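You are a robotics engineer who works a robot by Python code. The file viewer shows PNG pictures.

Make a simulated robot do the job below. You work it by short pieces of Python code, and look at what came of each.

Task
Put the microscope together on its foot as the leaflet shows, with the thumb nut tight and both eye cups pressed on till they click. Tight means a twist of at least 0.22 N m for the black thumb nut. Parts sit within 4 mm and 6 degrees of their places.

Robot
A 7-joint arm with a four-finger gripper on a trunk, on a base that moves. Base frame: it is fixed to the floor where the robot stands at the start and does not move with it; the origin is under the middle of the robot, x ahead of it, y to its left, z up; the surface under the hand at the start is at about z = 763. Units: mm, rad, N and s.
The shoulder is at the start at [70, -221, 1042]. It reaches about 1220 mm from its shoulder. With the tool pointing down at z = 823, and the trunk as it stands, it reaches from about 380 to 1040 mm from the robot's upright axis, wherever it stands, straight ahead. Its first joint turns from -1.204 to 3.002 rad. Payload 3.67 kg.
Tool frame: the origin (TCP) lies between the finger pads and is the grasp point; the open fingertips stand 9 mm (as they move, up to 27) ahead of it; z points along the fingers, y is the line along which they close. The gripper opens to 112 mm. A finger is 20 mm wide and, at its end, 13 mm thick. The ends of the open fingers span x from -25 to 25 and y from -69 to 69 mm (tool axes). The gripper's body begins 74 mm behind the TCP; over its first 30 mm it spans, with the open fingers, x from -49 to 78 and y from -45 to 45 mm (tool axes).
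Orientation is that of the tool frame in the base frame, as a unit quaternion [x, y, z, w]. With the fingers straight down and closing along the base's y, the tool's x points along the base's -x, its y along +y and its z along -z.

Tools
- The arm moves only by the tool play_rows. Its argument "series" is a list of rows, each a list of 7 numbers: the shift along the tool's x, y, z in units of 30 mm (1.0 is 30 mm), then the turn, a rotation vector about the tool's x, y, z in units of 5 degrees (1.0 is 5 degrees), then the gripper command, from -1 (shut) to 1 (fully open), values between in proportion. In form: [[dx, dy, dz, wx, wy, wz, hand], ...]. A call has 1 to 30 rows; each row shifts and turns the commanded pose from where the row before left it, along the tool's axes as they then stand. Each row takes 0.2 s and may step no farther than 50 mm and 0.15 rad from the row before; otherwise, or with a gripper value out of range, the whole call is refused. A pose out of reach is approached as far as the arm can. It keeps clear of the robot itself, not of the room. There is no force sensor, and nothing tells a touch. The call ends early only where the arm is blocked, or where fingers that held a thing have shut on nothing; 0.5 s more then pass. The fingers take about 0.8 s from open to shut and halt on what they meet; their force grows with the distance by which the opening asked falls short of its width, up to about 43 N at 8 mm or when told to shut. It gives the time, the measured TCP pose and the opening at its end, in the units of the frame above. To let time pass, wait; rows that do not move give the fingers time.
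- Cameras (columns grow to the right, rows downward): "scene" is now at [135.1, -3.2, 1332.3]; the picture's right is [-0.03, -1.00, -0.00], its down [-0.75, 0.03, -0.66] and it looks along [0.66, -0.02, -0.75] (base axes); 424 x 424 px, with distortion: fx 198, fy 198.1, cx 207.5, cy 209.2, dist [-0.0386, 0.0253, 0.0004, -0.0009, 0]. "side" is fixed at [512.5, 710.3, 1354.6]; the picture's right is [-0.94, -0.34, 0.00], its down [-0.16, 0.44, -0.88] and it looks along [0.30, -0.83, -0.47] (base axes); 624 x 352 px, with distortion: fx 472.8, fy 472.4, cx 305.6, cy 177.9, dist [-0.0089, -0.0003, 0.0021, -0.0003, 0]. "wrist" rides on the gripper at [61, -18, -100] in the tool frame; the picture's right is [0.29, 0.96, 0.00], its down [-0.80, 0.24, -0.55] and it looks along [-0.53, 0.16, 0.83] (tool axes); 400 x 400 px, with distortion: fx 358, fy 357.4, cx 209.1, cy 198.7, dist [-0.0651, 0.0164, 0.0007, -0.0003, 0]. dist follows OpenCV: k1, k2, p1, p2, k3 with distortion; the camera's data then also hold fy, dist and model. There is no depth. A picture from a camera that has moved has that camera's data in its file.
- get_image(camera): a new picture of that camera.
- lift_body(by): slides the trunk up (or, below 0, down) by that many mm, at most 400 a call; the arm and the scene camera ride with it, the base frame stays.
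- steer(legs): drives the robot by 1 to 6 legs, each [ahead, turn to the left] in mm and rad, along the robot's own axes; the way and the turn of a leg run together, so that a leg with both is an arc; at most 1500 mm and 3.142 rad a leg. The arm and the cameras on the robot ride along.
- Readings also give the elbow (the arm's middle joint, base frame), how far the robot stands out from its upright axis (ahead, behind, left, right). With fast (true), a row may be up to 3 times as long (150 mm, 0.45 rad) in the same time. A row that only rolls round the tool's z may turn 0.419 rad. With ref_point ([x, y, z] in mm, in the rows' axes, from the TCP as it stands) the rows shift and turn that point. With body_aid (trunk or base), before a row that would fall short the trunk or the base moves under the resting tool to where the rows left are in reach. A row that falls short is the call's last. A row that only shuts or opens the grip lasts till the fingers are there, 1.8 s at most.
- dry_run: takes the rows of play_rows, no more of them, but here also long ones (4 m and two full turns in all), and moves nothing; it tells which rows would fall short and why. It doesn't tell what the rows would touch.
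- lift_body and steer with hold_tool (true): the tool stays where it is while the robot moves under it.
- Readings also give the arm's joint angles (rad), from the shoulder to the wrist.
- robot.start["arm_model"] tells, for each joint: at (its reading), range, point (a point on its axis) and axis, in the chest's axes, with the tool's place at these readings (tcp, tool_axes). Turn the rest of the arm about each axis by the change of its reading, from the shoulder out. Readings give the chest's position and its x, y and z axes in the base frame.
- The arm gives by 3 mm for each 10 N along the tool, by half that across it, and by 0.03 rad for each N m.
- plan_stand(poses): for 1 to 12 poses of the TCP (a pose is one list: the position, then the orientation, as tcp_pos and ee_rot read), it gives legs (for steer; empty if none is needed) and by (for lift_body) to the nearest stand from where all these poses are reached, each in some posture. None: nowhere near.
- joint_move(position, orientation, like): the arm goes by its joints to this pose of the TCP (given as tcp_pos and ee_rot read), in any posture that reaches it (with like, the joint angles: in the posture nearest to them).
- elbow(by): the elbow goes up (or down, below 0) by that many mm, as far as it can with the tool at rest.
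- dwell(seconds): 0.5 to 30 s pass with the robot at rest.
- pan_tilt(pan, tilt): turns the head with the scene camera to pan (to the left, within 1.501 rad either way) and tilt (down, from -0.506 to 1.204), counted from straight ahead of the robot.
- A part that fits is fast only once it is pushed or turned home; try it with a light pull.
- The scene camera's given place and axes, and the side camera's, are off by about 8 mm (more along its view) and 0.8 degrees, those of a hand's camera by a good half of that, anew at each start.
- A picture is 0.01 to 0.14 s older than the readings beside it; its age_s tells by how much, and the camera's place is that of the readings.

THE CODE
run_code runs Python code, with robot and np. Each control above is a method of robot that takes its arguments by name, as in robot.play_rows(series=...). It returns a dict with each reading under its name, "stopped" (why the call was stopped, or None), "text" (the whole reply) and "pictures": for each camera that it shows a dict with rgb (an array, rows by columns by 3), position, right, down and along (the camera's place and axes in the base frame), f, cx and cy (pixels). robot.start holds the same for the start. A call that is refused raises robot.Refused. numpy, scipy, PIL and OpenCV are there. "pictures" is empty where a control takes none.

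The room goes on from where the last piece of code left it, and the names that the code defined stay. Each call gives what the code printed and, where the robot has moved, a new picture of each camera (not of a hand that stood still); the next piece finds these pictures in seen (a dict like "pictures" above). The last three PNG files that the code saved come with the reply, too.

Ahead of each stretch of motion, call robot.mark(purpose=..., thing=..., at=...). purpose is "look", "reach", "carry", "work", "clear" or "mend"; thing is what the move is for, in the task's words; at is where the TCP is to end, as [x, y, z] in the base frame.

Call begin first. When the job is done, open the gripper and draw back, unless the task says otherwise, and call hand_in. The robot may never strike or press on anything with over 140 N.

Request:
begin()

```text
The code runs in /workdir/runs/start0.
t: 0.0
tcp_pos: [669.6, -69.8, 1187.6]
ee_rot: [0.0, 1.0, 0.0, 0.0]
finger_gap: 112.0
joint angles: [2.902, -0.005, 0.295, 1.686, -0.07, -1.225, 0.311]
elbow: [227.9, -208.4, 1535.3]
trunk travel left (down, up): [-490.0, 350.0]
robot x, y, heading: [2.8, -0.3, -0.001]
stands out: [728.0, 280.0, 300.0, 300.0]
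chest position: [-0.9, -0.2, 1041.5]
chest axes: [[1.0, 0.0, -0.0001], [0.0, 1.0, 0.0002], [0.0001, -0.0002, 1.0]]
head pan, tilt: [-0.035, 0.853]
at 0 s; pictures: scene, wrist, side
```

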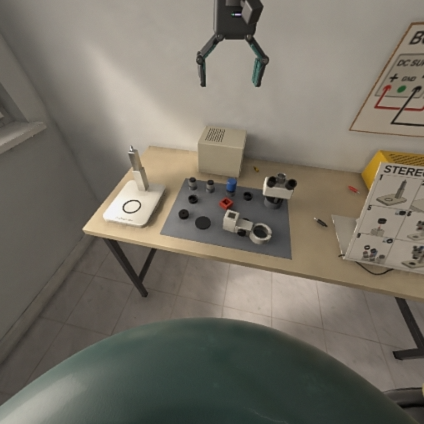

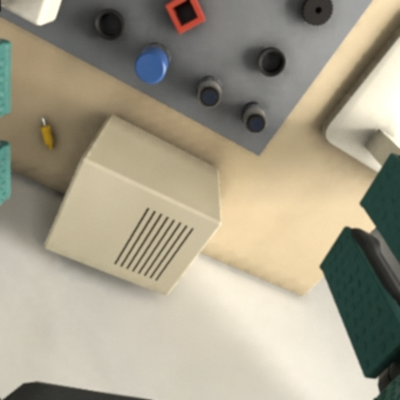

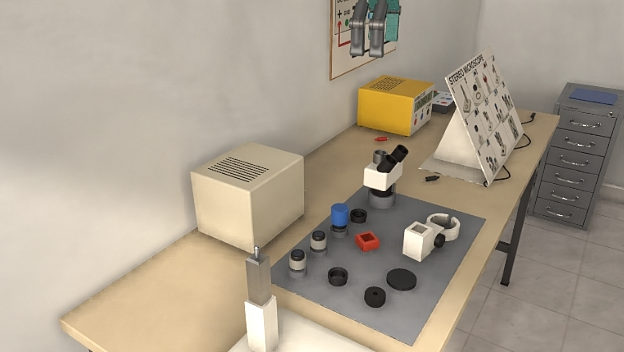

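```python
from PIL import Image
import cv2
print(robot.start.keys())
for k,v in robot.start.items():
    if k!='pictures': print(k, v)
P=robot.start['pictures']
for k,v in P.items():
    print(k,{a:b for a,b in v.items() if a!='rgb'})
def save(img,name,s=3,box=None):
    im=Image.fromarray(np.asarray(img).astype('uint8'))
    if box: im=im.crop(box)
    im=im.resize((int(im.width*s),int(im.height*s)),Image.LANCZOS); im.save(name)
save(P['scene']['rgb'],'a.png',3)
save(P['side']['rgb'],'b.png',2.5)
print([m for m in dir(robot) if not m.startswith('_')])
```

```text
dict_keys(['stopped', 'text', 't', 'tcp_pos', 'ee_rot', 'finger_gap', 'joint angles', 'elbow', 'trunk travel left (down, up)', 'robot x, y, heading', 'stands out', 'chest position', 'chest axes', 'head pan, tilt', 'pictures', 'arm_model'])
stopped None
text t: 0.0
tcp_pos: [669.6, -69.8, 1187.6]
ee_rot: [0.0, 1.0, 0.0, 0.0]
finger_gap: 112.0
joint angles: [2.902, -0.005, 0.295, 1.686, -0.07, -1.225, 0.311]
elbow: [227.9, -208.4, 1535.3]
trunk travel left (down, up): [-490.0, 350.0]
robot x, y, heading: [2.8, -0.3, -0.001]
stands out: [728.0, 280.0, 300.0, 300.0]
chest position: [-0.9, -0.2, 1041.5]
chest axes: [[1.0, 0.0, -0.0001], [0.0, 1.0, 0.0002], [0.0001, -0.0002, 1.0]]
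head pan, tilt: [-0.035, 0.853]
t 0.0
tcp_pos [669.6, -69.8, 1187.6]
ee_rot [0.0, 1.0, 0.0, 0.0]
finger_gap 112.0
joint angles [2.902, -0.005, 0.295, 1.686, -0.07, -1.225, 0.311]
elbow [227.9, -208.4, 1535.3]
trunk travel left (down, up) [-490.0, 350.0]
robot x, y, heading [2.8, -0.3, -0.001]
stands out [728.0, 280.0, 300.0, 300.0]
chest position [-0.9, -0.2, 1041.5]
chest axes [[1.0, 0.0, -0.0001], [0.0, 1.0, 0.0002], [0.0001, -0.0002, 1.0]]
head pan, tilt [-0.035, 0.853]
arm_model {'at': [2.90196, -0.00471, 0.29496, 1.68616, -0.06946, -1.22487, 0.31137], 'range': [[-1.15192, 2.96706], [-0.40143, 2.56563], [-2.56563, 2.56563], [0.03491, 2.51327], [-2.86234, 2.86234], [-2.00713, 2.00713], [-3.00197, 3.00197]], 'point': [[69.9, -135.9, 0.1], [69.9, -221.3, 0.1], [106.8, -220.5, 151.7], [227.1, -208.1, 497.0], [377.2, -162.4, 479.3], [669.6, -68.3, 368.8], [669.6, -68.4, 313.8]], 'axis': [[0.0, -1.0, 0.0002], [0.9715, -0.0001, -0.2371], [0.2371, 0.0049, 0.9715], [-0.2835, 0.9568, 0.0644], [0.8957, 0.2882, -0.3386], [0.3066, -0.9518, 0.0009], [0.0007, -0.0007, -1.0]], 'slides': [False, False, False, False, False, False, False], 'tcp': [669.8, -68.5, 147.3], 'tool_axes': [[-1.0, -0.0003, -0.0007], [-0.0003, 1.0, -0.0007], [0.0007, -0.0007, -1.0]]}
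scene {'position': array([ 135.1,   -3.2, 1332.3]), 'right': array([-3.470e-02, -9.994e-01, -2.000e-04]), 'down': array([-0.7527,  0.0263, -0.6578]), 'along': array([ 0.6574, -0.0227, -0.7532]), 'f': 198.0, 'cx': 207.5, 'cy': 209.2, 'fy': 198.1, 'dist': array([-0.0386,  0.0253,  0.0004, -0.0009,  0.    ]), 'model': 'radial', 'age_s': 0.026}
wrist {'position': array([ 609.6,  -87. , 1287.4]), 'right': array([-0.2877,  0.9577, -0.0012]), 'down': array([0.7965, 0.2399, 0.5549]), 'along': array([ 0.5317,  0.1587, -0.8319]), 'f': 358.0, 'cx': 209.1, 'cy': 198.7, 'fy': 357.4, 'dist': array([-0.0651,  0.0164,  0.0007, -0.0003,  0.    ]), 'model': 'radial', 'age_s': 0.019}
side {'position': array([ 512.5,  710.3, 1354.6]), 'right': array([-0.9417, -0.3364,  0.    ]), 'down': array([-0.1583,  0.4432, -0.8824]), 'along': array([ 0.2968, -0.8309, -0.4706]), 'f': 472.8, 'cx': 305.6, 'cy': 177.9, 'fy': 472.4, 'dist': array([-0.0089, -0.0003,  0.0021, -0.0003,  0.    ]), 'model': 'radial', 'age_s': 0.014}
['Refused', 'start']
at 0 s; pictures: a.png, b.png
```

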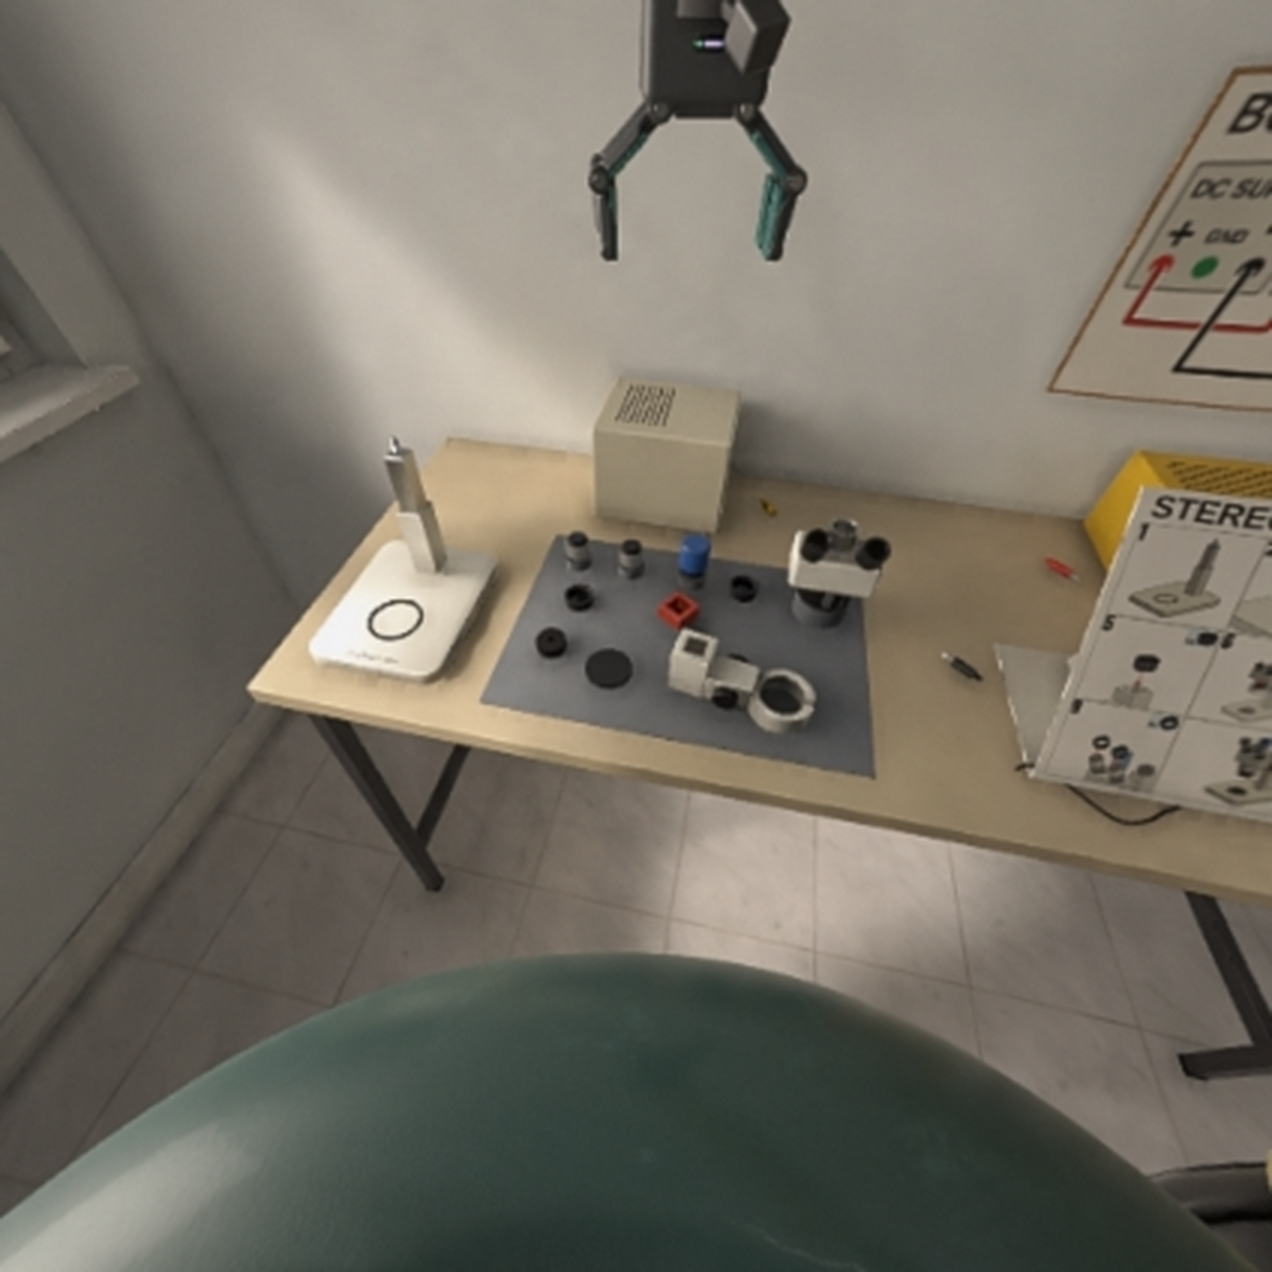

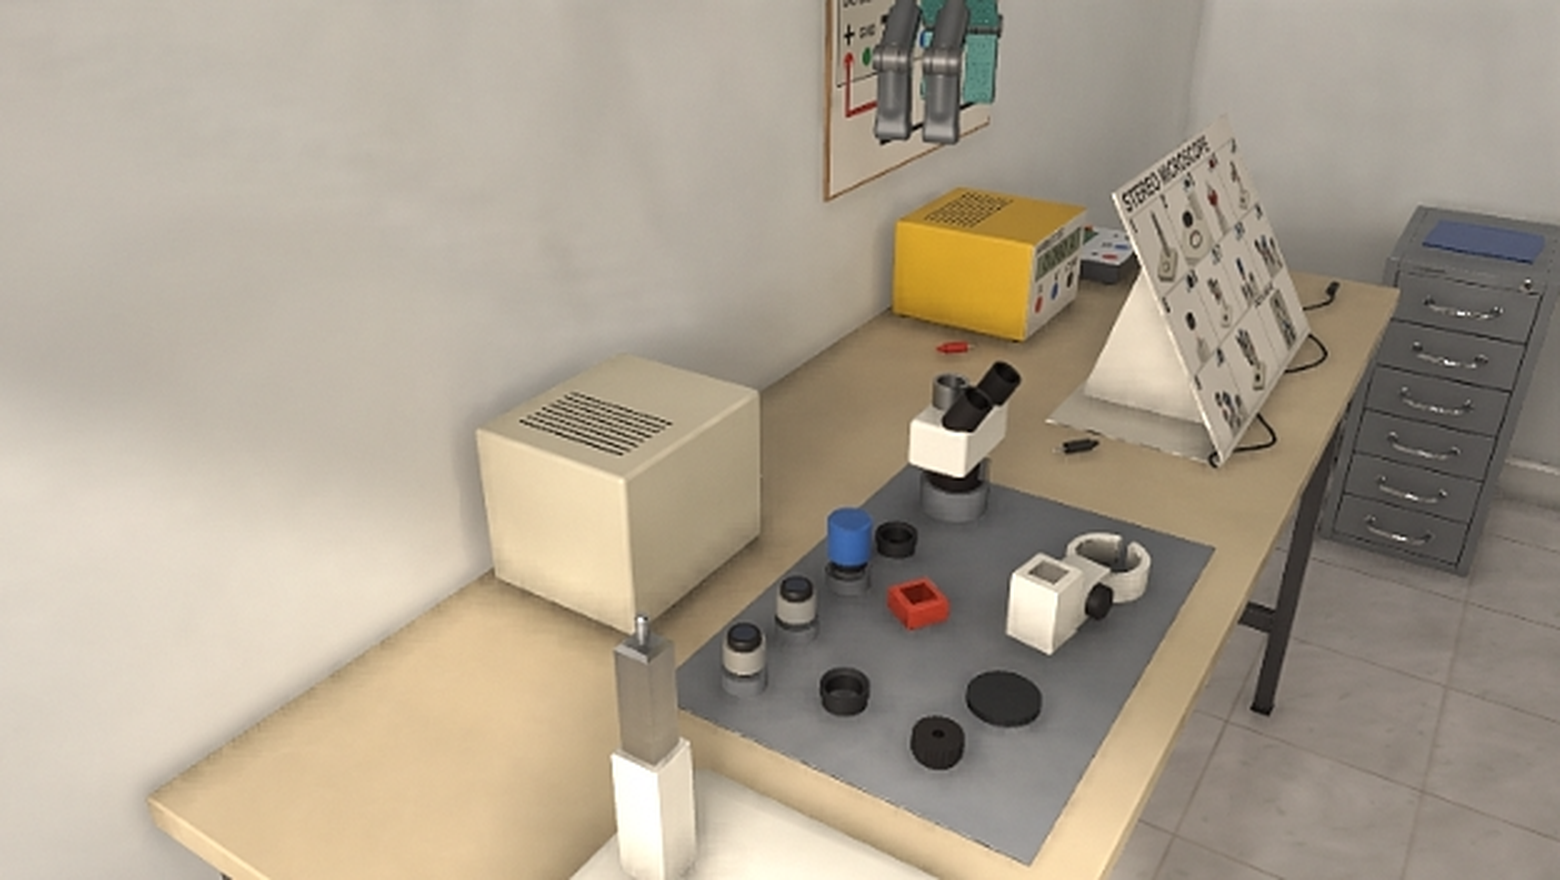

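```python
robot.mark(purpose="look", thing="leaflet", at=[669.6,-69.8,1187.6])
r=robot.pan_tilt(pan=-0.98,tilt=0.5)
print(r['text'])
p=robot.get_image(camera='scene')['pictures']['scene']
L1=p
save(p['rgb'],'a.png',8,(130,130,300,290))
```

```text
t: 1.6
tcp_pos: [669.6, -69.8, 1187.6]
ee_rot: [0.0, 1.0, 0.0, 0.0]
finger_gap: 112.0
joint angles: [2.902, -0.005, 0.295, 1.686, -0.07, -1.225, 0.311]
elbow: [227.9, -208.4, 1535.3]
trunk travel left (down, up): [-490.0, 350.0]
robot x, y, heading: [2.8, -0.3, -0.001]
stands out: [728.0, 280.0, 300.0, 300.0]
chest position: [-0.9, -0.2, 1041.5]
chest axes: [[1.0, 0.0, -0.0001], [0.0, 1.0, 0.0002], [0.0001, -0.0002, 1.0]]
head pan, tilt: [-0.979, 0.499]
at 2 s; pictures: scene, wrist, side, a.png
```

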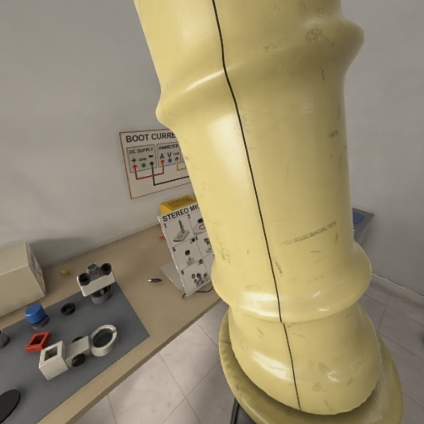

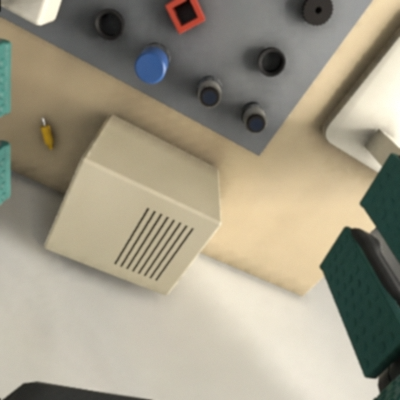

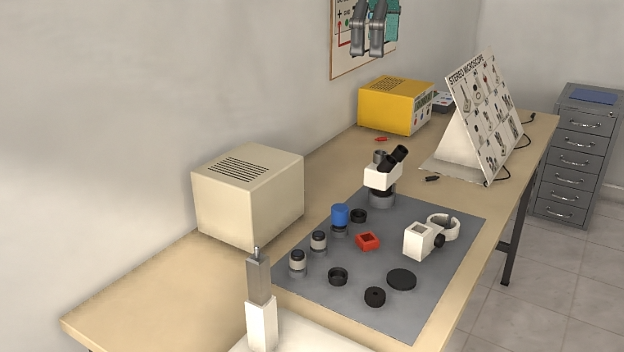

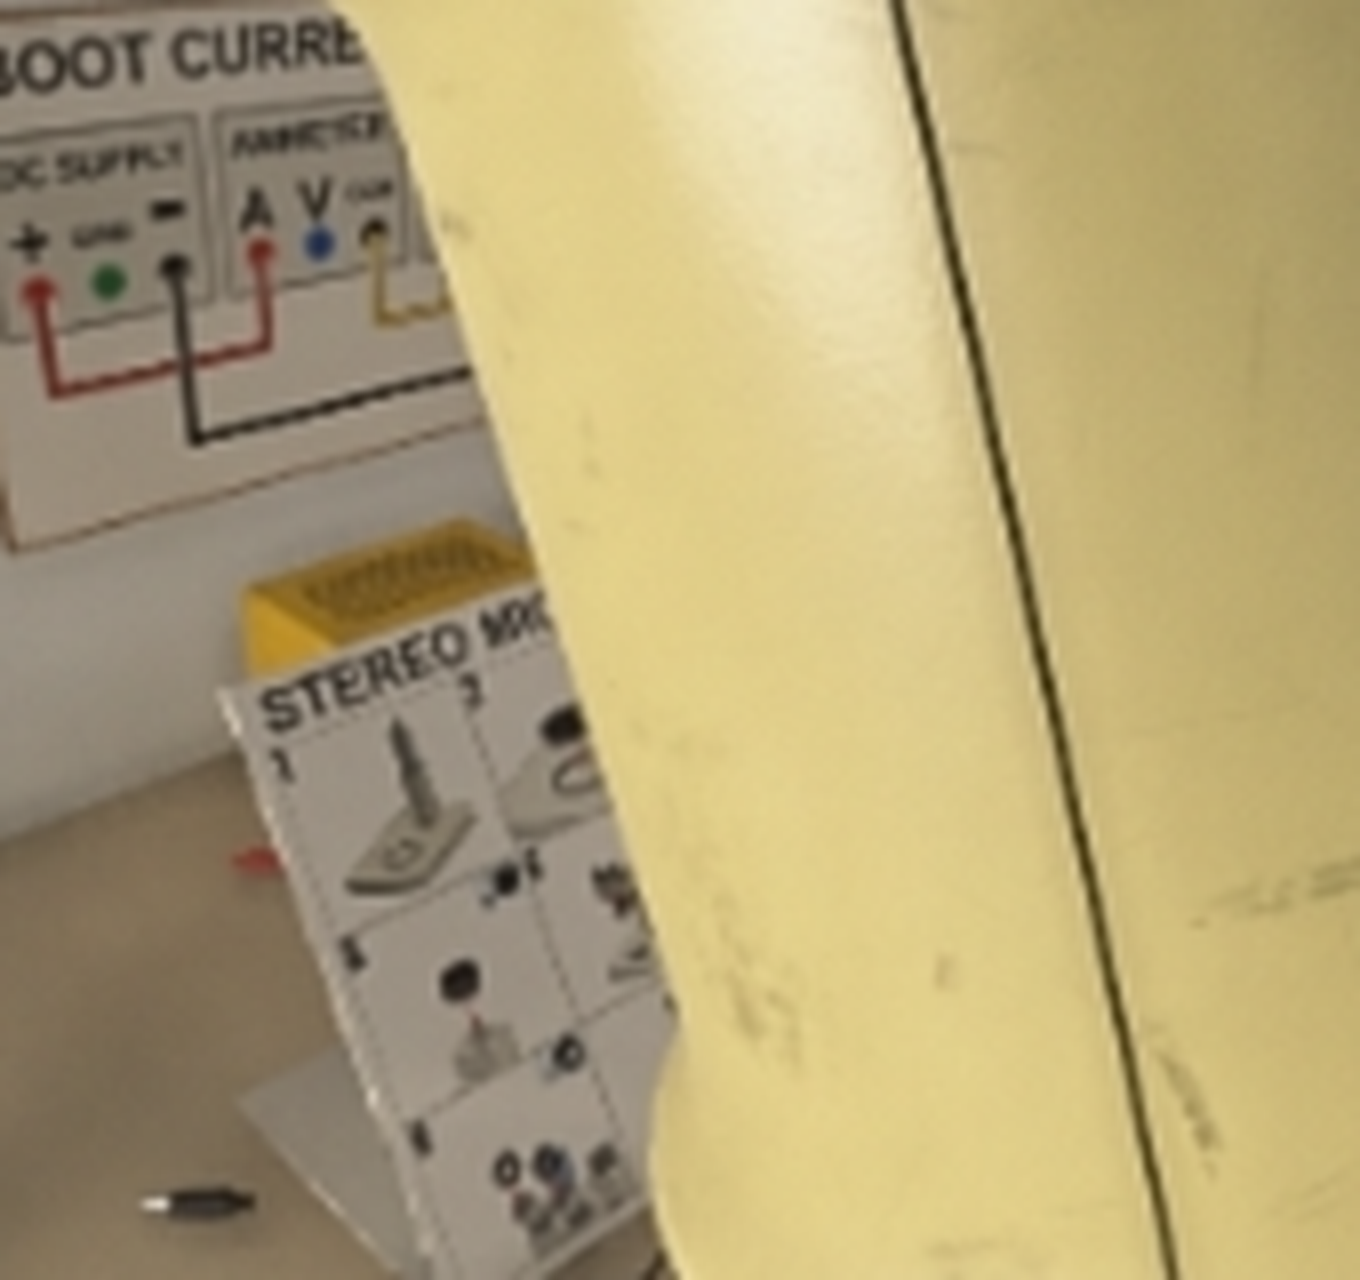

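```python
from scipy.spatial.transform import Rotation as Rot, Slerp
from scipy.optimize import least_squares
from PIL import ImageDraw
np.set_printoptions(precision=3,suppress=True,linewidth=150)
def KD(c): return np.array([[c['f'],0,c['cx']],[0,c.get('fy',c['f']),c['cy']],[0,0,1.]]),np.array(c['dist'],float)
def CR(c):
    M=np.array([c['right'],c['down'],c['along']],float).T
    U,S,V=np.linalg.svd(M); return U@V
def ray(c,uv):
    K,D=KD(c); n=cv2.undistortPoints(np.array([[uv]],float),K,D)[0,0]
    d=CR(c)@np.array([n[0],n[1],1]); return np.array(c['position'],float),d/np.linalg.norm(d)
def onz(c,uv,z):
    o,d=ray(c,uv); return o+d*(z-o[2])/d[2]
def proj(c,X):
    X=np.atleast_2d(np.array(X,float)); K,D=KD(c)
    Y=(X-np.array(c['position']))@CR(c)
    x=Y[:,0]/Y[:,2]; y=Y[:,1]/Y[:,2]; r2=x*x+y*y
    k1,k2,p1,p2,k3=D; f=1+k1*r2+k2*r2**2+k3*r2**3
    xd=x*f+2*p1*x*y+p2*(r2+2*x*x); yd=y*f+p1*(r2+2*y*y)+2*p2*x*y
    return np.c_[K[0,0]*xd+K[0,2],K[1,1]*yd+K[1,2]]
def tri(obs):
    A=np.zeros((3,3));b=np.zeros(3)
    rs=[ray(c,uv) for c,uv in obs]
    for o,d in rs:
        M=np.eye(3)-np.outer(d,d);A+=M;b+=M@o
    X=np.linalg.solve(A,b)
    return X,[float(np.round(np.linalg.norm(np.cross(X-o,d)),1)) for o,d in rs]
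def zoom(c,box,s,name,pts=None,grid=10,gamma=1.0,lines=None):
    a=np.asarray(c['rgb']).astype(float)
    if gamma!=1: a=255*(a/255)**gamma
    im=Image.fromarray(a.clip(0,255).astype('uint8')).crop(box)
    im=im.resize((int(im.width*s),int(im.height*s)),Image.BICUBIC)
    d=ImageDraw.Draw(im)
    T=lambda u,v:((u-box[0]+.5)*s,(v-box[1]+.5)*s)
    if grid:
        for u in range((box[0]+grid-1)//grid*grid,box[2],grid):
            x=T(u,0)[0]; d.line([x,0,x,8],fill=(255,255,0)); d.text((x+2,8),str(u),fill=(255,255,0))
            for v in range((box[1]+grid-1)//grid*grid,box[3],grid):
                y=T(0,v)[1]; d.ellipse([x-1,y-1,x+1,y+1],fill=(255,255,0))
        for v in range((box[1]+grid-1)//grid*grid,box[3],grid):
            y=T(0,v)[1]; d.line([0,y,8,y],fill=(255,255,0)); d.text((10,y-5),str(v),fill=(255,255,0))
    if pts is not None:
        for u,v in pts:
            x,y=T(u,v); d.ellipse([x-2,y-2,x+2,y+2],fill=(255,0,255))
    if lines is not None:
        for L in lines:
            d.line([T(u,v) for u,v in L],fill=(0,255,0),width=1)
    if name: im.save(name)
    return im
S0,W0,D0=P['scene'],P['wrist'],P['side']
s3=lambda x,y:((x+.5)/3-.5,(y+.5)/3-.5)
d25=lambda x,y:((x+.5)/2.5-.5,(y+.5)/2.5-.5)
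for n,a,b in [('leafTL',(1142,488),(1113,190)),('leafBL',(1030,775),(1222,466)),('stud',(394,440),(642,617)),('mat FL',(481,702),(1030,866)),('mat FR',(875,776),(1216,548)),('nut',(550,637),(937,734)),('disc',(608,666),(1004,695)),('red',(679,604),(918,594)),('blue',(695,541),(849,518)),('ep1',(576,538),(744,633)),('ep2',(631,547),(796,585)),('sq',(696,646),(1046,569)),('ring',(782,692),(1107,550)),('port',(846,526),(950,382)),('tubeL',(814,544),(975,400)),('tubeR',(875,551),(1005,373))]:
    print(n,*tri([(S0,s3(*a)),(D0,d25(*b))]))
print('BR',onz(D0,d25(1310,335),768))
zoom(D0,(410,35,540,200),8,'a.png',grid=0)
```

```text
leafTL [ 572.    -497.165 1019.349] [7.4, 7.4]
leafBL [ 421.315 -455.194  755.817] [6.5, 6.5]
stud [751.765 238.037 966.8  ] [1.4, 1.4]
mat FL [531.393 146.792 760.839] [3.8, 3.8]
mat FR [ 424.825 -283.752  759.531] [6.1, 6.1]
nut [610.479  68.891 781.018] [3.8, 3.8]
disc [573.367  -1.541 769.765] [4.9, 4.9]
red [662.274 -94.356 779.439] [4.1, 4.1]
blue [ 730.969 -118.653  825.51 ] [3.7, 3.7]
ep1 [766.727  38.389 806.281] [4.8, 4.8]
ep2 [749.667 -36.421 803.974] [5.9, 5.9]
sq [ 560.93  -101.706  820.544] [6.4, 6.4]
ring [ 517.668 -197.125  788.803] [7.2, 7.2]
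port [ 684.347 -289.73   884.604] [4.0, 4.0]
tubeL [ 650.911 -242.063  890.222] [7.0, 7.0]
tubeR [ 635.619 -308.453  890.809] [6.6, 6.6]
BR [ 324.906 -846.726  768.   ]
at 2 s; pictures: a.png
```

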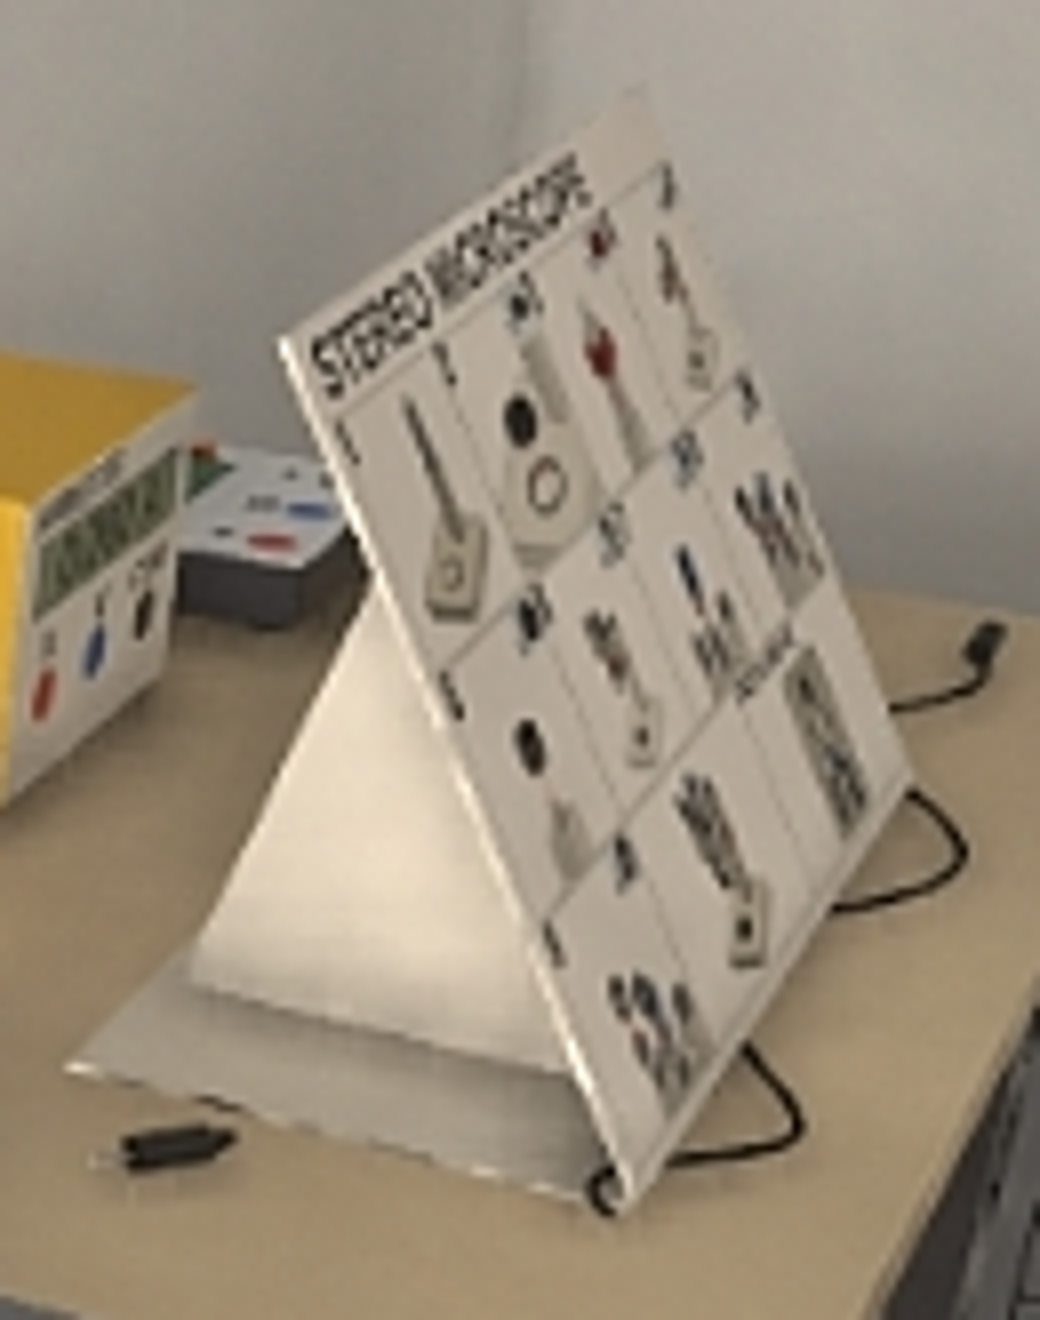

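```python
def Rz(a): return Rot.from_euler('z',a,degrees=True)
RD=Rot.from_quat([0,1,0,0])
def down(yaw,pitch=0):
    # yaw about base z; pitch>0 leans the fingers forward (away from the camera side)
    return Rz(yaw)*Rot.from_euler('y',-pitch,degrees=True)*RD
st={'p':np.array(robot.start['tcp_pos'],float),'R':Rot.from_quat(robot.start['ee_rot']),'g':112.}
def gc(w): return float(np.clip(w/56-1,-1,1))
def mkrows(poses,p0=None,R0=None):
    p=st['p'] if p0 is None else p0; R=st['R'] if R0 is None else R0; rows=[]
    for q,Q,g in poses:
        d=R.inv().apply(np.array(q)-p)/30; w=np.degrees((R.inv()*Q).as_rotvec())/5
        rows.append([*map(float,d),*map(float,w),gc(g)]); p=np.array(q,float);R=Q
    return rows
def seg(p0,R0,g0,p1,R1,g1,step=45,rstep=0.14,n=None):
    p0=np.array(p0,float);p1=np.array(p1,float)
    rv=(R0.inv()*R1).as_rotvec(); a=np.linalg.norm(rv)
    if n is None: n=max(1,int(np.ceil(np.linalg.norm(p1-p0)/step-1e-6)),int(np.ceil(a/rstep-1e-6)))
    return [(p0+(p1-p0)*t,R0*Rot.from_rotvec(rv*t),g0+(g1-g0)*t) for t in np.arange(1,n+1)/n]
def plan(*wps):
    p,R,g=st['p'],st['R'],st['g'];out=[]
    for w in wps:
        p1=np.array(w.get('p',p),float);R1=w.get('R',R);g1=w.get('g',g)
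        out+=seg(p,R,g,p1,R1,g1,w.get('step',45),w.get('rstep',0.14),w.get('n'))
        p,R,g=p1,R1,g1
    return out
log=[]
def run(poses):
    global last
    for i in range(0,len(poses),30):
        ch=poses[i:i+30]
        r=robot.play_rows(series=mkrows(ch)); last=r
        st['p'],st['R'],st['g']=np.array(ch[-1][0],float),ch[-1][1],ch[-1][2]
        Rm=Rot.from_quat(r['ee_rot'])
        print('t',r['t'],'tcp',r['tcp_pos'],'err',np.array(r['tcp_pos'])-st['p'],'rot err',np.degrees((Rm*st['R'].inv()).as_rotvec()),'gap',r['finger_gap'],'stopped',r['stopped'])
        log.append(r)
        if r['stopped']: print(r['text']); break
    print('joints',r['joint angles'],'chest',r['chest position'])
    return r
def dry(poses):
    r=robot.dry_run(series=mkrows(poses)); print(r['text']); return r
R0=Rot.from_quat(robot.start['ee_rot'])
camT=R0.inv().apply(W0['position']-np.array(robot.start['tcp_pos'])); camR=R0.inv().as_matrix()@CR(W0)
print(camT,camR.T)
def wcam(p,R):
    c=dict(W0); M=R.as_matrix()@camR
    c['position']=np.array(p)+R.apply(camT); c['right'],c['down'],c['along']=M.T; return c
TL=np.array([572,-497,1019.]);BL=np.array([421,-455,760.]);u=np.array([-.24,-.971,0])*410
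leaf=np.array([TL,TL+u,BL+u,BL])
for p,R in [((275,-590,1095),down(-40,10)),((255,-610,1090),down(-32,12)),((240,-620,1070),down(-25,18))]:
    print(proj(wcam(p,R),leaf).round().tolist())
    dry(plan(dict(p=p,R=R)))
```

```text
[ 60.  -17.2 -99.8] [[ 0.288  0.958  0.001]
 [-0.797  0.24  -0.555]
 [-0.532  0.159  0.832]]
[[429.0, 329.0], [32.0, 341.0], [56.0, 100.0], [378.0, 55.0]]
would fall short: row 11, 12, 13, 14, 15 (row 11: joint 1, 6 at its end (1 is at the shoulder); short by 31.0 mm and 0.035 rad; another posture of the arm reaches the last pose; with body_aid the robot looks for a place from which the rows are in reach)
[[403.0, 344.0], [15.0, 326.0], [57.0, 79.0], [384.0, 79.0]]
would fall short: row 11, 12, 13, 14, 15, 16 (row 11: joint 1, 6 at its end (1 is at the shoulder); short by 18.0 mm and 0.017 rad; another posture of the arm reaches the last pose; with body_aid the robot looks for a place from which the rows are in reach)
[[372.0, 349.0], [-4.0, 304.0], [50.0, 45.0], [391.0, 87.0]]
would fall short: row 11, 12, 13, 14, 15, 16 (row 11: joint 1, 6 at its end (1 is at the shoulder); short by 24.0 mm and 0.017 rad; another posture of the arm reaches the last pose; with body_aid the robot looks for a place from which the rows are in reach)
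at 2 s; pictures: scene, wrist, side
```

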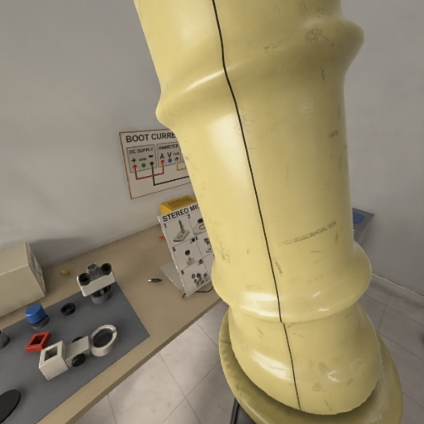

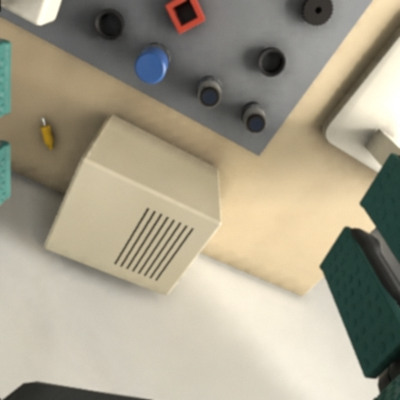

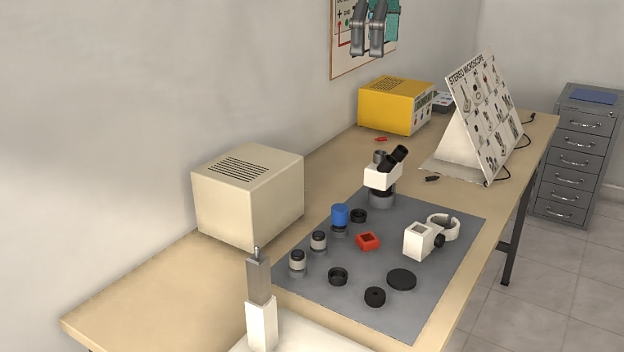

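```python
for p,R in [((290,-680,1110),down(-22,8)),((300,-700,1100),down(-20,5)),((280,-720,1080),down(-15,12)),((310,-650,1110),down(-30,4)),((270,-680,1060),down(-20,18)),((260,-660,1060),down(-25,20))]:
    print(p,proj(wcam(p,R),leaf).round().tolist())
    dry(plan(dict(p=(520,-520,1150),R=down(-15,5)),dict(p=p,R=R)))
```

```text
(290, -680, 1110) [[417.0, 336.0], [2.0, 288.0], [79.0, 29.0], [405.0, 84.0]]
would fall short: row 12, 13, 14, 15, 16, 17, 18 (row 12: joint 1, 6 at its end (1 is at the shoulder); short by 6.0 mm and 0.0 rad; another posture of the arm reaches the last pose; with body_aid the robot looks for a place from which the rows are in reach)
(300, -700, 1100) [[434.0, 355.0], [-4.0, 301.0], [86.0, 33.0], [413.0, 99.0]]
would fall short: row 12, 13, 14, 15, 16, 17, 18 (row 12: joint 1, 6 at its end (1 is at the shoulder); short by 7.0 mm and 0.0 rad; another posture of the arm reaches the last pose; with body_aid the robot looks for a place from which the rows are in reach)
(280, -720, 1080) [[418.0, 363.0], [5.0, 290.0], [102.0, 6.0], [432.0, 107.0]]
would fall short: row 12, 13, 14, 15, 16, 17, 18, 19 (row 12: joint 1, 6 at its end (1 is at the shoulder); short by 3.0 mm and 0.0 rad; another posture of the arm reaches the last pose; with body_aid the robot looks for a place from which the rows are in reach)
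(310, -650, 1110) [[437.0, 326.0], [-5.0, 316.0], [57.0, 60.0], [389.0, 66.0]]
would fall short: row 12, 13, 14, 15, 16, 17 (row 12: joint 1, 6 at its end (1 is at the shoulder); short by 9.0 mm and 0.0 rad; another posture of the arm reaches the last pose; with body_aid the robot looks for a place from which the rows are in reach)
(270, -680, 1060) [[410.0, 355.0], [-2.0, 294.0], [74.0, 2.0], [437.0, 82.0]]
would fall short: row 12, 13, 14, 15, 16, 17, 18 (row 12: joint 1, 6 at its end (1 is at the shoulder); short by 5.0 mm and 0.0 rad; another posture of the arm reaches the last pose; with body_aid the robot looks for a place from which the rows are in reach)
(260, -660, 1060) [[418.0, 346.0], [17.0, 296.0], [72.0, 17.0], [440.0, 66.0]]
would fall short: row 12, 13, 14, 15, 16, 17, 18 (row 12: joint 1, 6 at its end (1 is at the shoulder); short by 5.0 mm and 0.0 rad; another posture of the arm reaches the last pose; with body_aid the robot looks for a place from which the rows are in reach)
at 2 s; pictures: scene, wrist, side
```

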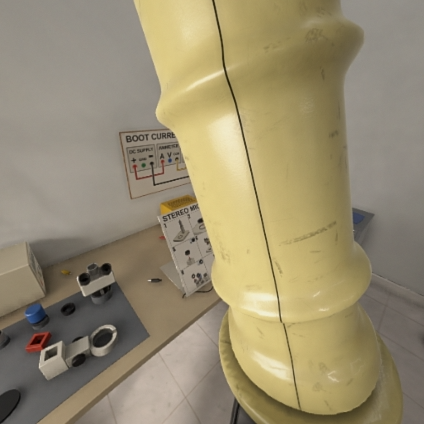

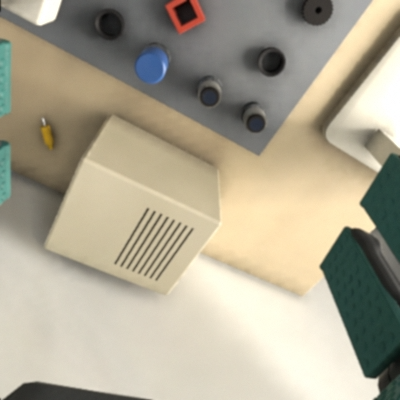

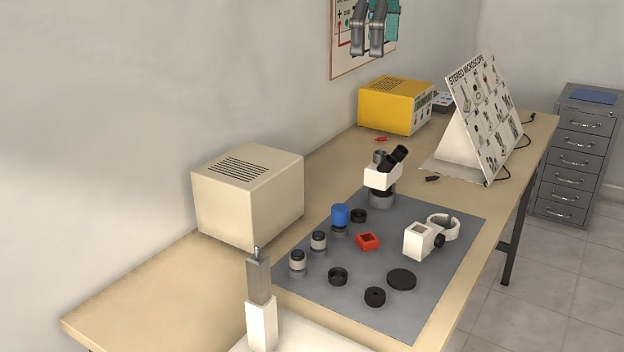

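```python
AM=robot.start['arm_model']
qat=np.array(AM['at']);qr=np.array(AM['range']);pts_=np.array(AM['point']);ax_=np.array(AM['axis']);ax_/=np.linalg.norm(ax_,axis=1)[:,None]
def fk(q,chest=np.array([-0.9,-0.2,1041.5])):
    R=np.eye(3);t=np.zeros(3);J=[]
    for i in range(7):
        J.append(R@pts_[i]+t+chest)
        Ri=Rot.from_rotvec(ax_[i]*(q[i]-qat[i])).as_matrix()
        t=R@(pts_[i]-Ri@pts_[i])+t;R=R@Ri
    return R@np.array(AM['tcp'])+t+chest,Rot.from_matrix(R@np.array(AM['tool_axes']).T),np.array(J)
def ik(p,R,q0,chest=np.array([-0.9,-0.2,1041.5]),w=1.0):
    def f(q):
        a,B,_=fk(q,chest); return np.r_[a-np.array(p),300*(B*R.inv()).as_rotvec(),w*(q-q0)]
    s=least_squares(f,np.clip(q0,qr[:,0]+1e-3,qr[:,1]-1e-3),bounds=(qr[:,0],qr[:,1]))
    return s.x,np.linalg.norm(s.fun[:6]),fk(s.x,chest)[2][3]
for p,R in [((520,-520,1150),down(-15,5)),((290,-680,1110),down(-22,8)),((275,-590,1095),down(-40,10)),((573,0,780),down(0)),((750,238,1000),down(0)),((650,250,800),down(0))]:
    print(p,*ik(p,R,qat))
for p,R in [((400,-560,1130),down(-55,0)),((380,-520,1080),down(-55,10)),((330,-560,1020),down(-45,25)),((330,-600,980),down(-35,35))]:
    print(p,proj(wcam(p,R),leaf).round().tolist())
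    dry(plan(dict(p=p,R=R)))
```

```text
(520, -520, 1150) [ 2.967 -0.092 -0.728  1.963  0.257 -1.042 -0.567] 0.010454559397246174 [ 185.966 -198.033 1549.107]
(290, -680, 1110) [ 2.967 -0.009 -1.27   2.092  0.343 -0.943 -1.068] 0.013283996800415655 [ 169.798 -251.685 1552.213]
(275, -590, 1095) [ 2.967 -0.2   -1.261  2.31   0.423 -0.86  -0.805] 0.013243781330515325 [ 169.458 -152.226 1548.46 ]
(573, 0, 780) [ 2.538 -0.244  0.338  2.124 -0.    -0.372  0.414] 0.005210689014293957 [ 381.836  -83.984 1435.32 ]
(750, 238, 1000) [ 2.508 -0.401  0.441  1.299  0.036 -1.108  0.57 ] 0.0029355889104578535 [ 375.311   -3.838 1402.972]
(650, 250, 800) [ 2.378 -0.401  0.578  1.604 -0.217 -0.715  0.843] 0.006171831611374943 [ 416.724    0.175 1360.569]
(400, -560, 1130) [[416.0, 219.0], [-3.0, 350.0], [11.0, 122.0], [292.0, -19.0]]
would fall short: row 11, 12, 13 (row 11: joint 1, 6 at its end (1 is at the shoulder); short by 17.0 mm and 0.035 rad; another posture of the arm reaches the last pose; with body_aid the robot looks for a place from which the rows are in reach)
(380, -520, 1080) [[405.0, 281.0], [-2.0, 353.0], [2.0, 114.0], [303.0, -31.0]]
would fall short: row 12, 13 (row 12: joint 1, 6 at its end (1 is at the shoulder); short by 42.0 mm and 0.07 rad; another posture of the arm reaches the last pose; with body_aid the robot looks for a place from which the rows are in reach)
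(330, -560, 1020) [[441.0, 345.0], [8.0, 317.0], [9.0, 44.0], [420.0, -46.0]]
every row is in reach
(330, -600, 980) [[435.0, 370.0], [-24.0, 291.0], [-22.0, -42.0], [517.0, -54.0]]
would fall short: row 12, 13, 14, 15 (row 12: joint 4 at its end (1 is at the shoulder); short by 44.0 mm and 0.052 rad; the last pose is in reach with the trunk moved by -50.0 mm; with body_aid the robot looks for a place from which the rows are in reach)
at 2 s; pictures: scene, wrist, side
```

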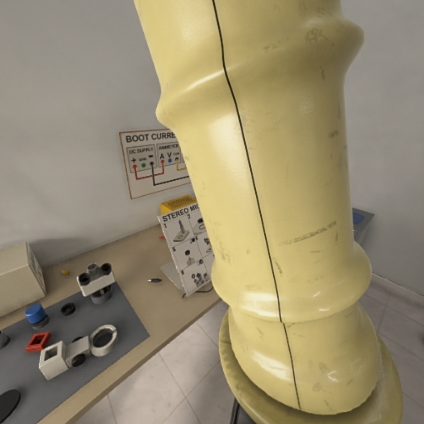

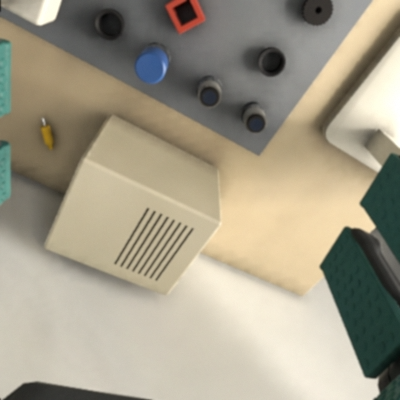

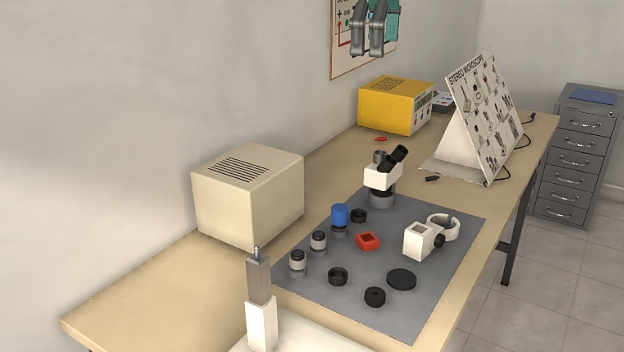

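```python
for p,R in [((290,-560,1040),down(-40,25)),((270,-590,1040),down(-33,25)),((250,-620,1040),down(-26,26)),((290,-600,1020),down(-33,28)),((260,-640,1020),down(-24,30))]:
    print(p,proj(wcam(p,R),leaf).round().tolist())
    dry(plan(dict(p=p,R=R)))
    dry(plan(dict(p=(330,-560,1020),R=down(-45,25)),dict(p=p,R=R)))
```

```text
(290, -560, 1040) [[406.0, 332.0], [15.0, 302.0], [26.0, 44.0], [406.0, 2.0]]
would fall short: row 14 (row 14: joint 4, 6 at its end (1 is at the shoulder); short by 42.0 mm and 0.052 rad; the last pose is in reach with the trunk moved by -50.0 mm; with body_aid the robot looks for a place from which the rows are in reach)
would fall short: row 15 (row 15: joint 4 at its end (1 is at the shoulder); short by 47.0 mm and 0.087 rad; the last pose is in reach with the trunk moved by -50.0 mm; with body_aid the robot looks for a place from which the rows are in reach)
(270, -590, 1040) [[397.0, 340.0], [6.0, 297.0], [32.0, 28.0], [419.0, 31.0]]
every row is in reach
every row is in reach
(250, -620, 1040) [[383.0, 342.0], [1.0, 287.0], [44.0, 10.0], [425.0, 58.0]]
every row is in reach
every row is in reach
(290, -600, 1020) [[414.0, 347.0], [-3.0, 294.0], [21.0, 3.0], [450.0, 8.0]]
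every row is in reach
every row is in reach
(260, -640, 1020) [[394.0, 346.0], [-1.0, 281.0], [43.0, -21.0], [458.0, 50.0]]
every row is in reach
every row is in reach
at 2 s; pictures: scene, wrist, side
```

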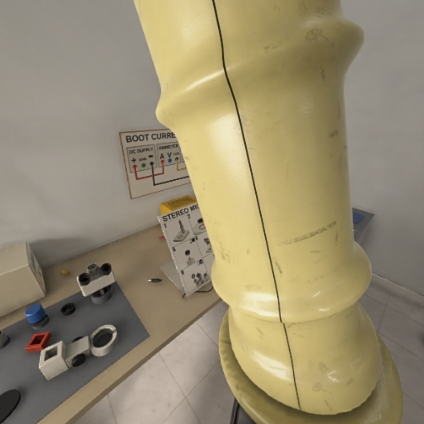

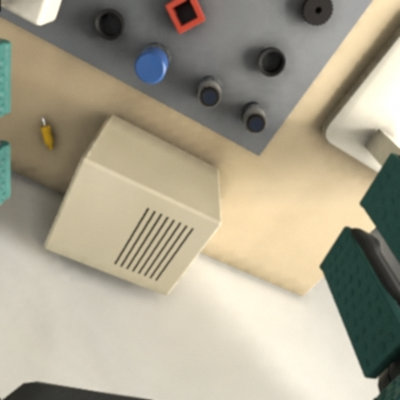

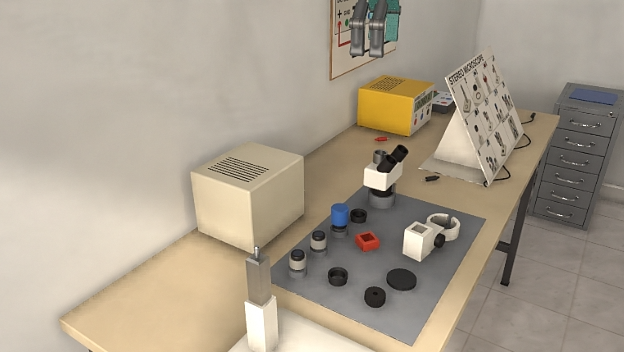

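```python
views=[]
def shot(cam='wrist',n=1):
    r=robot.get_image(camera=cam); c=dict(r['pictures'][cam])
    if n>1:
        acc=[np.asarray(c['rgb'],float)]+[np.asarray(robot.get_image(camera=cam)['pictures'][cam]['rgb'],float) for _ in range(n-1)]
        c['rgb']=np.mean(acc,0); c['sd']=float(np.std(acc,0).mean())
    c['cmd_p']=st['p'].copy(); c['cmd_R']=st['R']; c['cam']=cam
    c['tcp']=np.array(r.get('tcp_pos',last['tcp_pos']),float); c['R']=Rot.from_quat(r.get('ee_rot',last['ee_rot'])); c['gap']=r.get('finger_gap',last['finger_gap'])
    views.append(c); return c
robot.mark(purpose="look", thing="leaflet", at=[250,-620,1040])
ps=plan(dict(p=(250,-620,1040),R=down(-26,26)))
run(ps[:6]); W1=shot(n=3); print(W1['sd'])
run(ps[6:]); W2=shot(n=3)
for W in (W1,W2): print(W['R'].inv().apply(W['position']-W['tcp']), np.degrees(Rot.from_matrix(W['R'].inv().as_matrix()@CR(W)@camR.T).as_rotvec()))
save(W1['rgb'],'a.png',3); save(W2['rgb'][::-1,::-1],'b.png',3.5)
```

```text
t 4.3 tcp [513.4, -279.4, 1131.7] err [ 1.15  -3.275 -0.55 ] rot err [ 0.134 -0.077  0.062] gap 112.0 stopped None
joints [2.964, 0.934, 0.67, 2.218, -0.983, -1.436, 1.082] chest [0.9, -0.7, 1041.7]
2.585554892572399
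t 8.8 tcp [249.5, -616.7, 1044.4] err [-0.5  3.3  4.4] rot err [-0.121 -0.305  0.017] gap 112.0 stopped None
joints [1.794, 2.281, 2.063, 2.433, -1.419, -1.731, 0.59] chest [0.6, -2.0, 1040.2]
[ 62.584 -18.365 -98.172] [-0.099  0.098  0.016]
[  61.273  -18.33  -100.061] [ 0.027  0.139 -0.089]
at 9 s; pictures: scene, wrist, side, a.png, b.png
```

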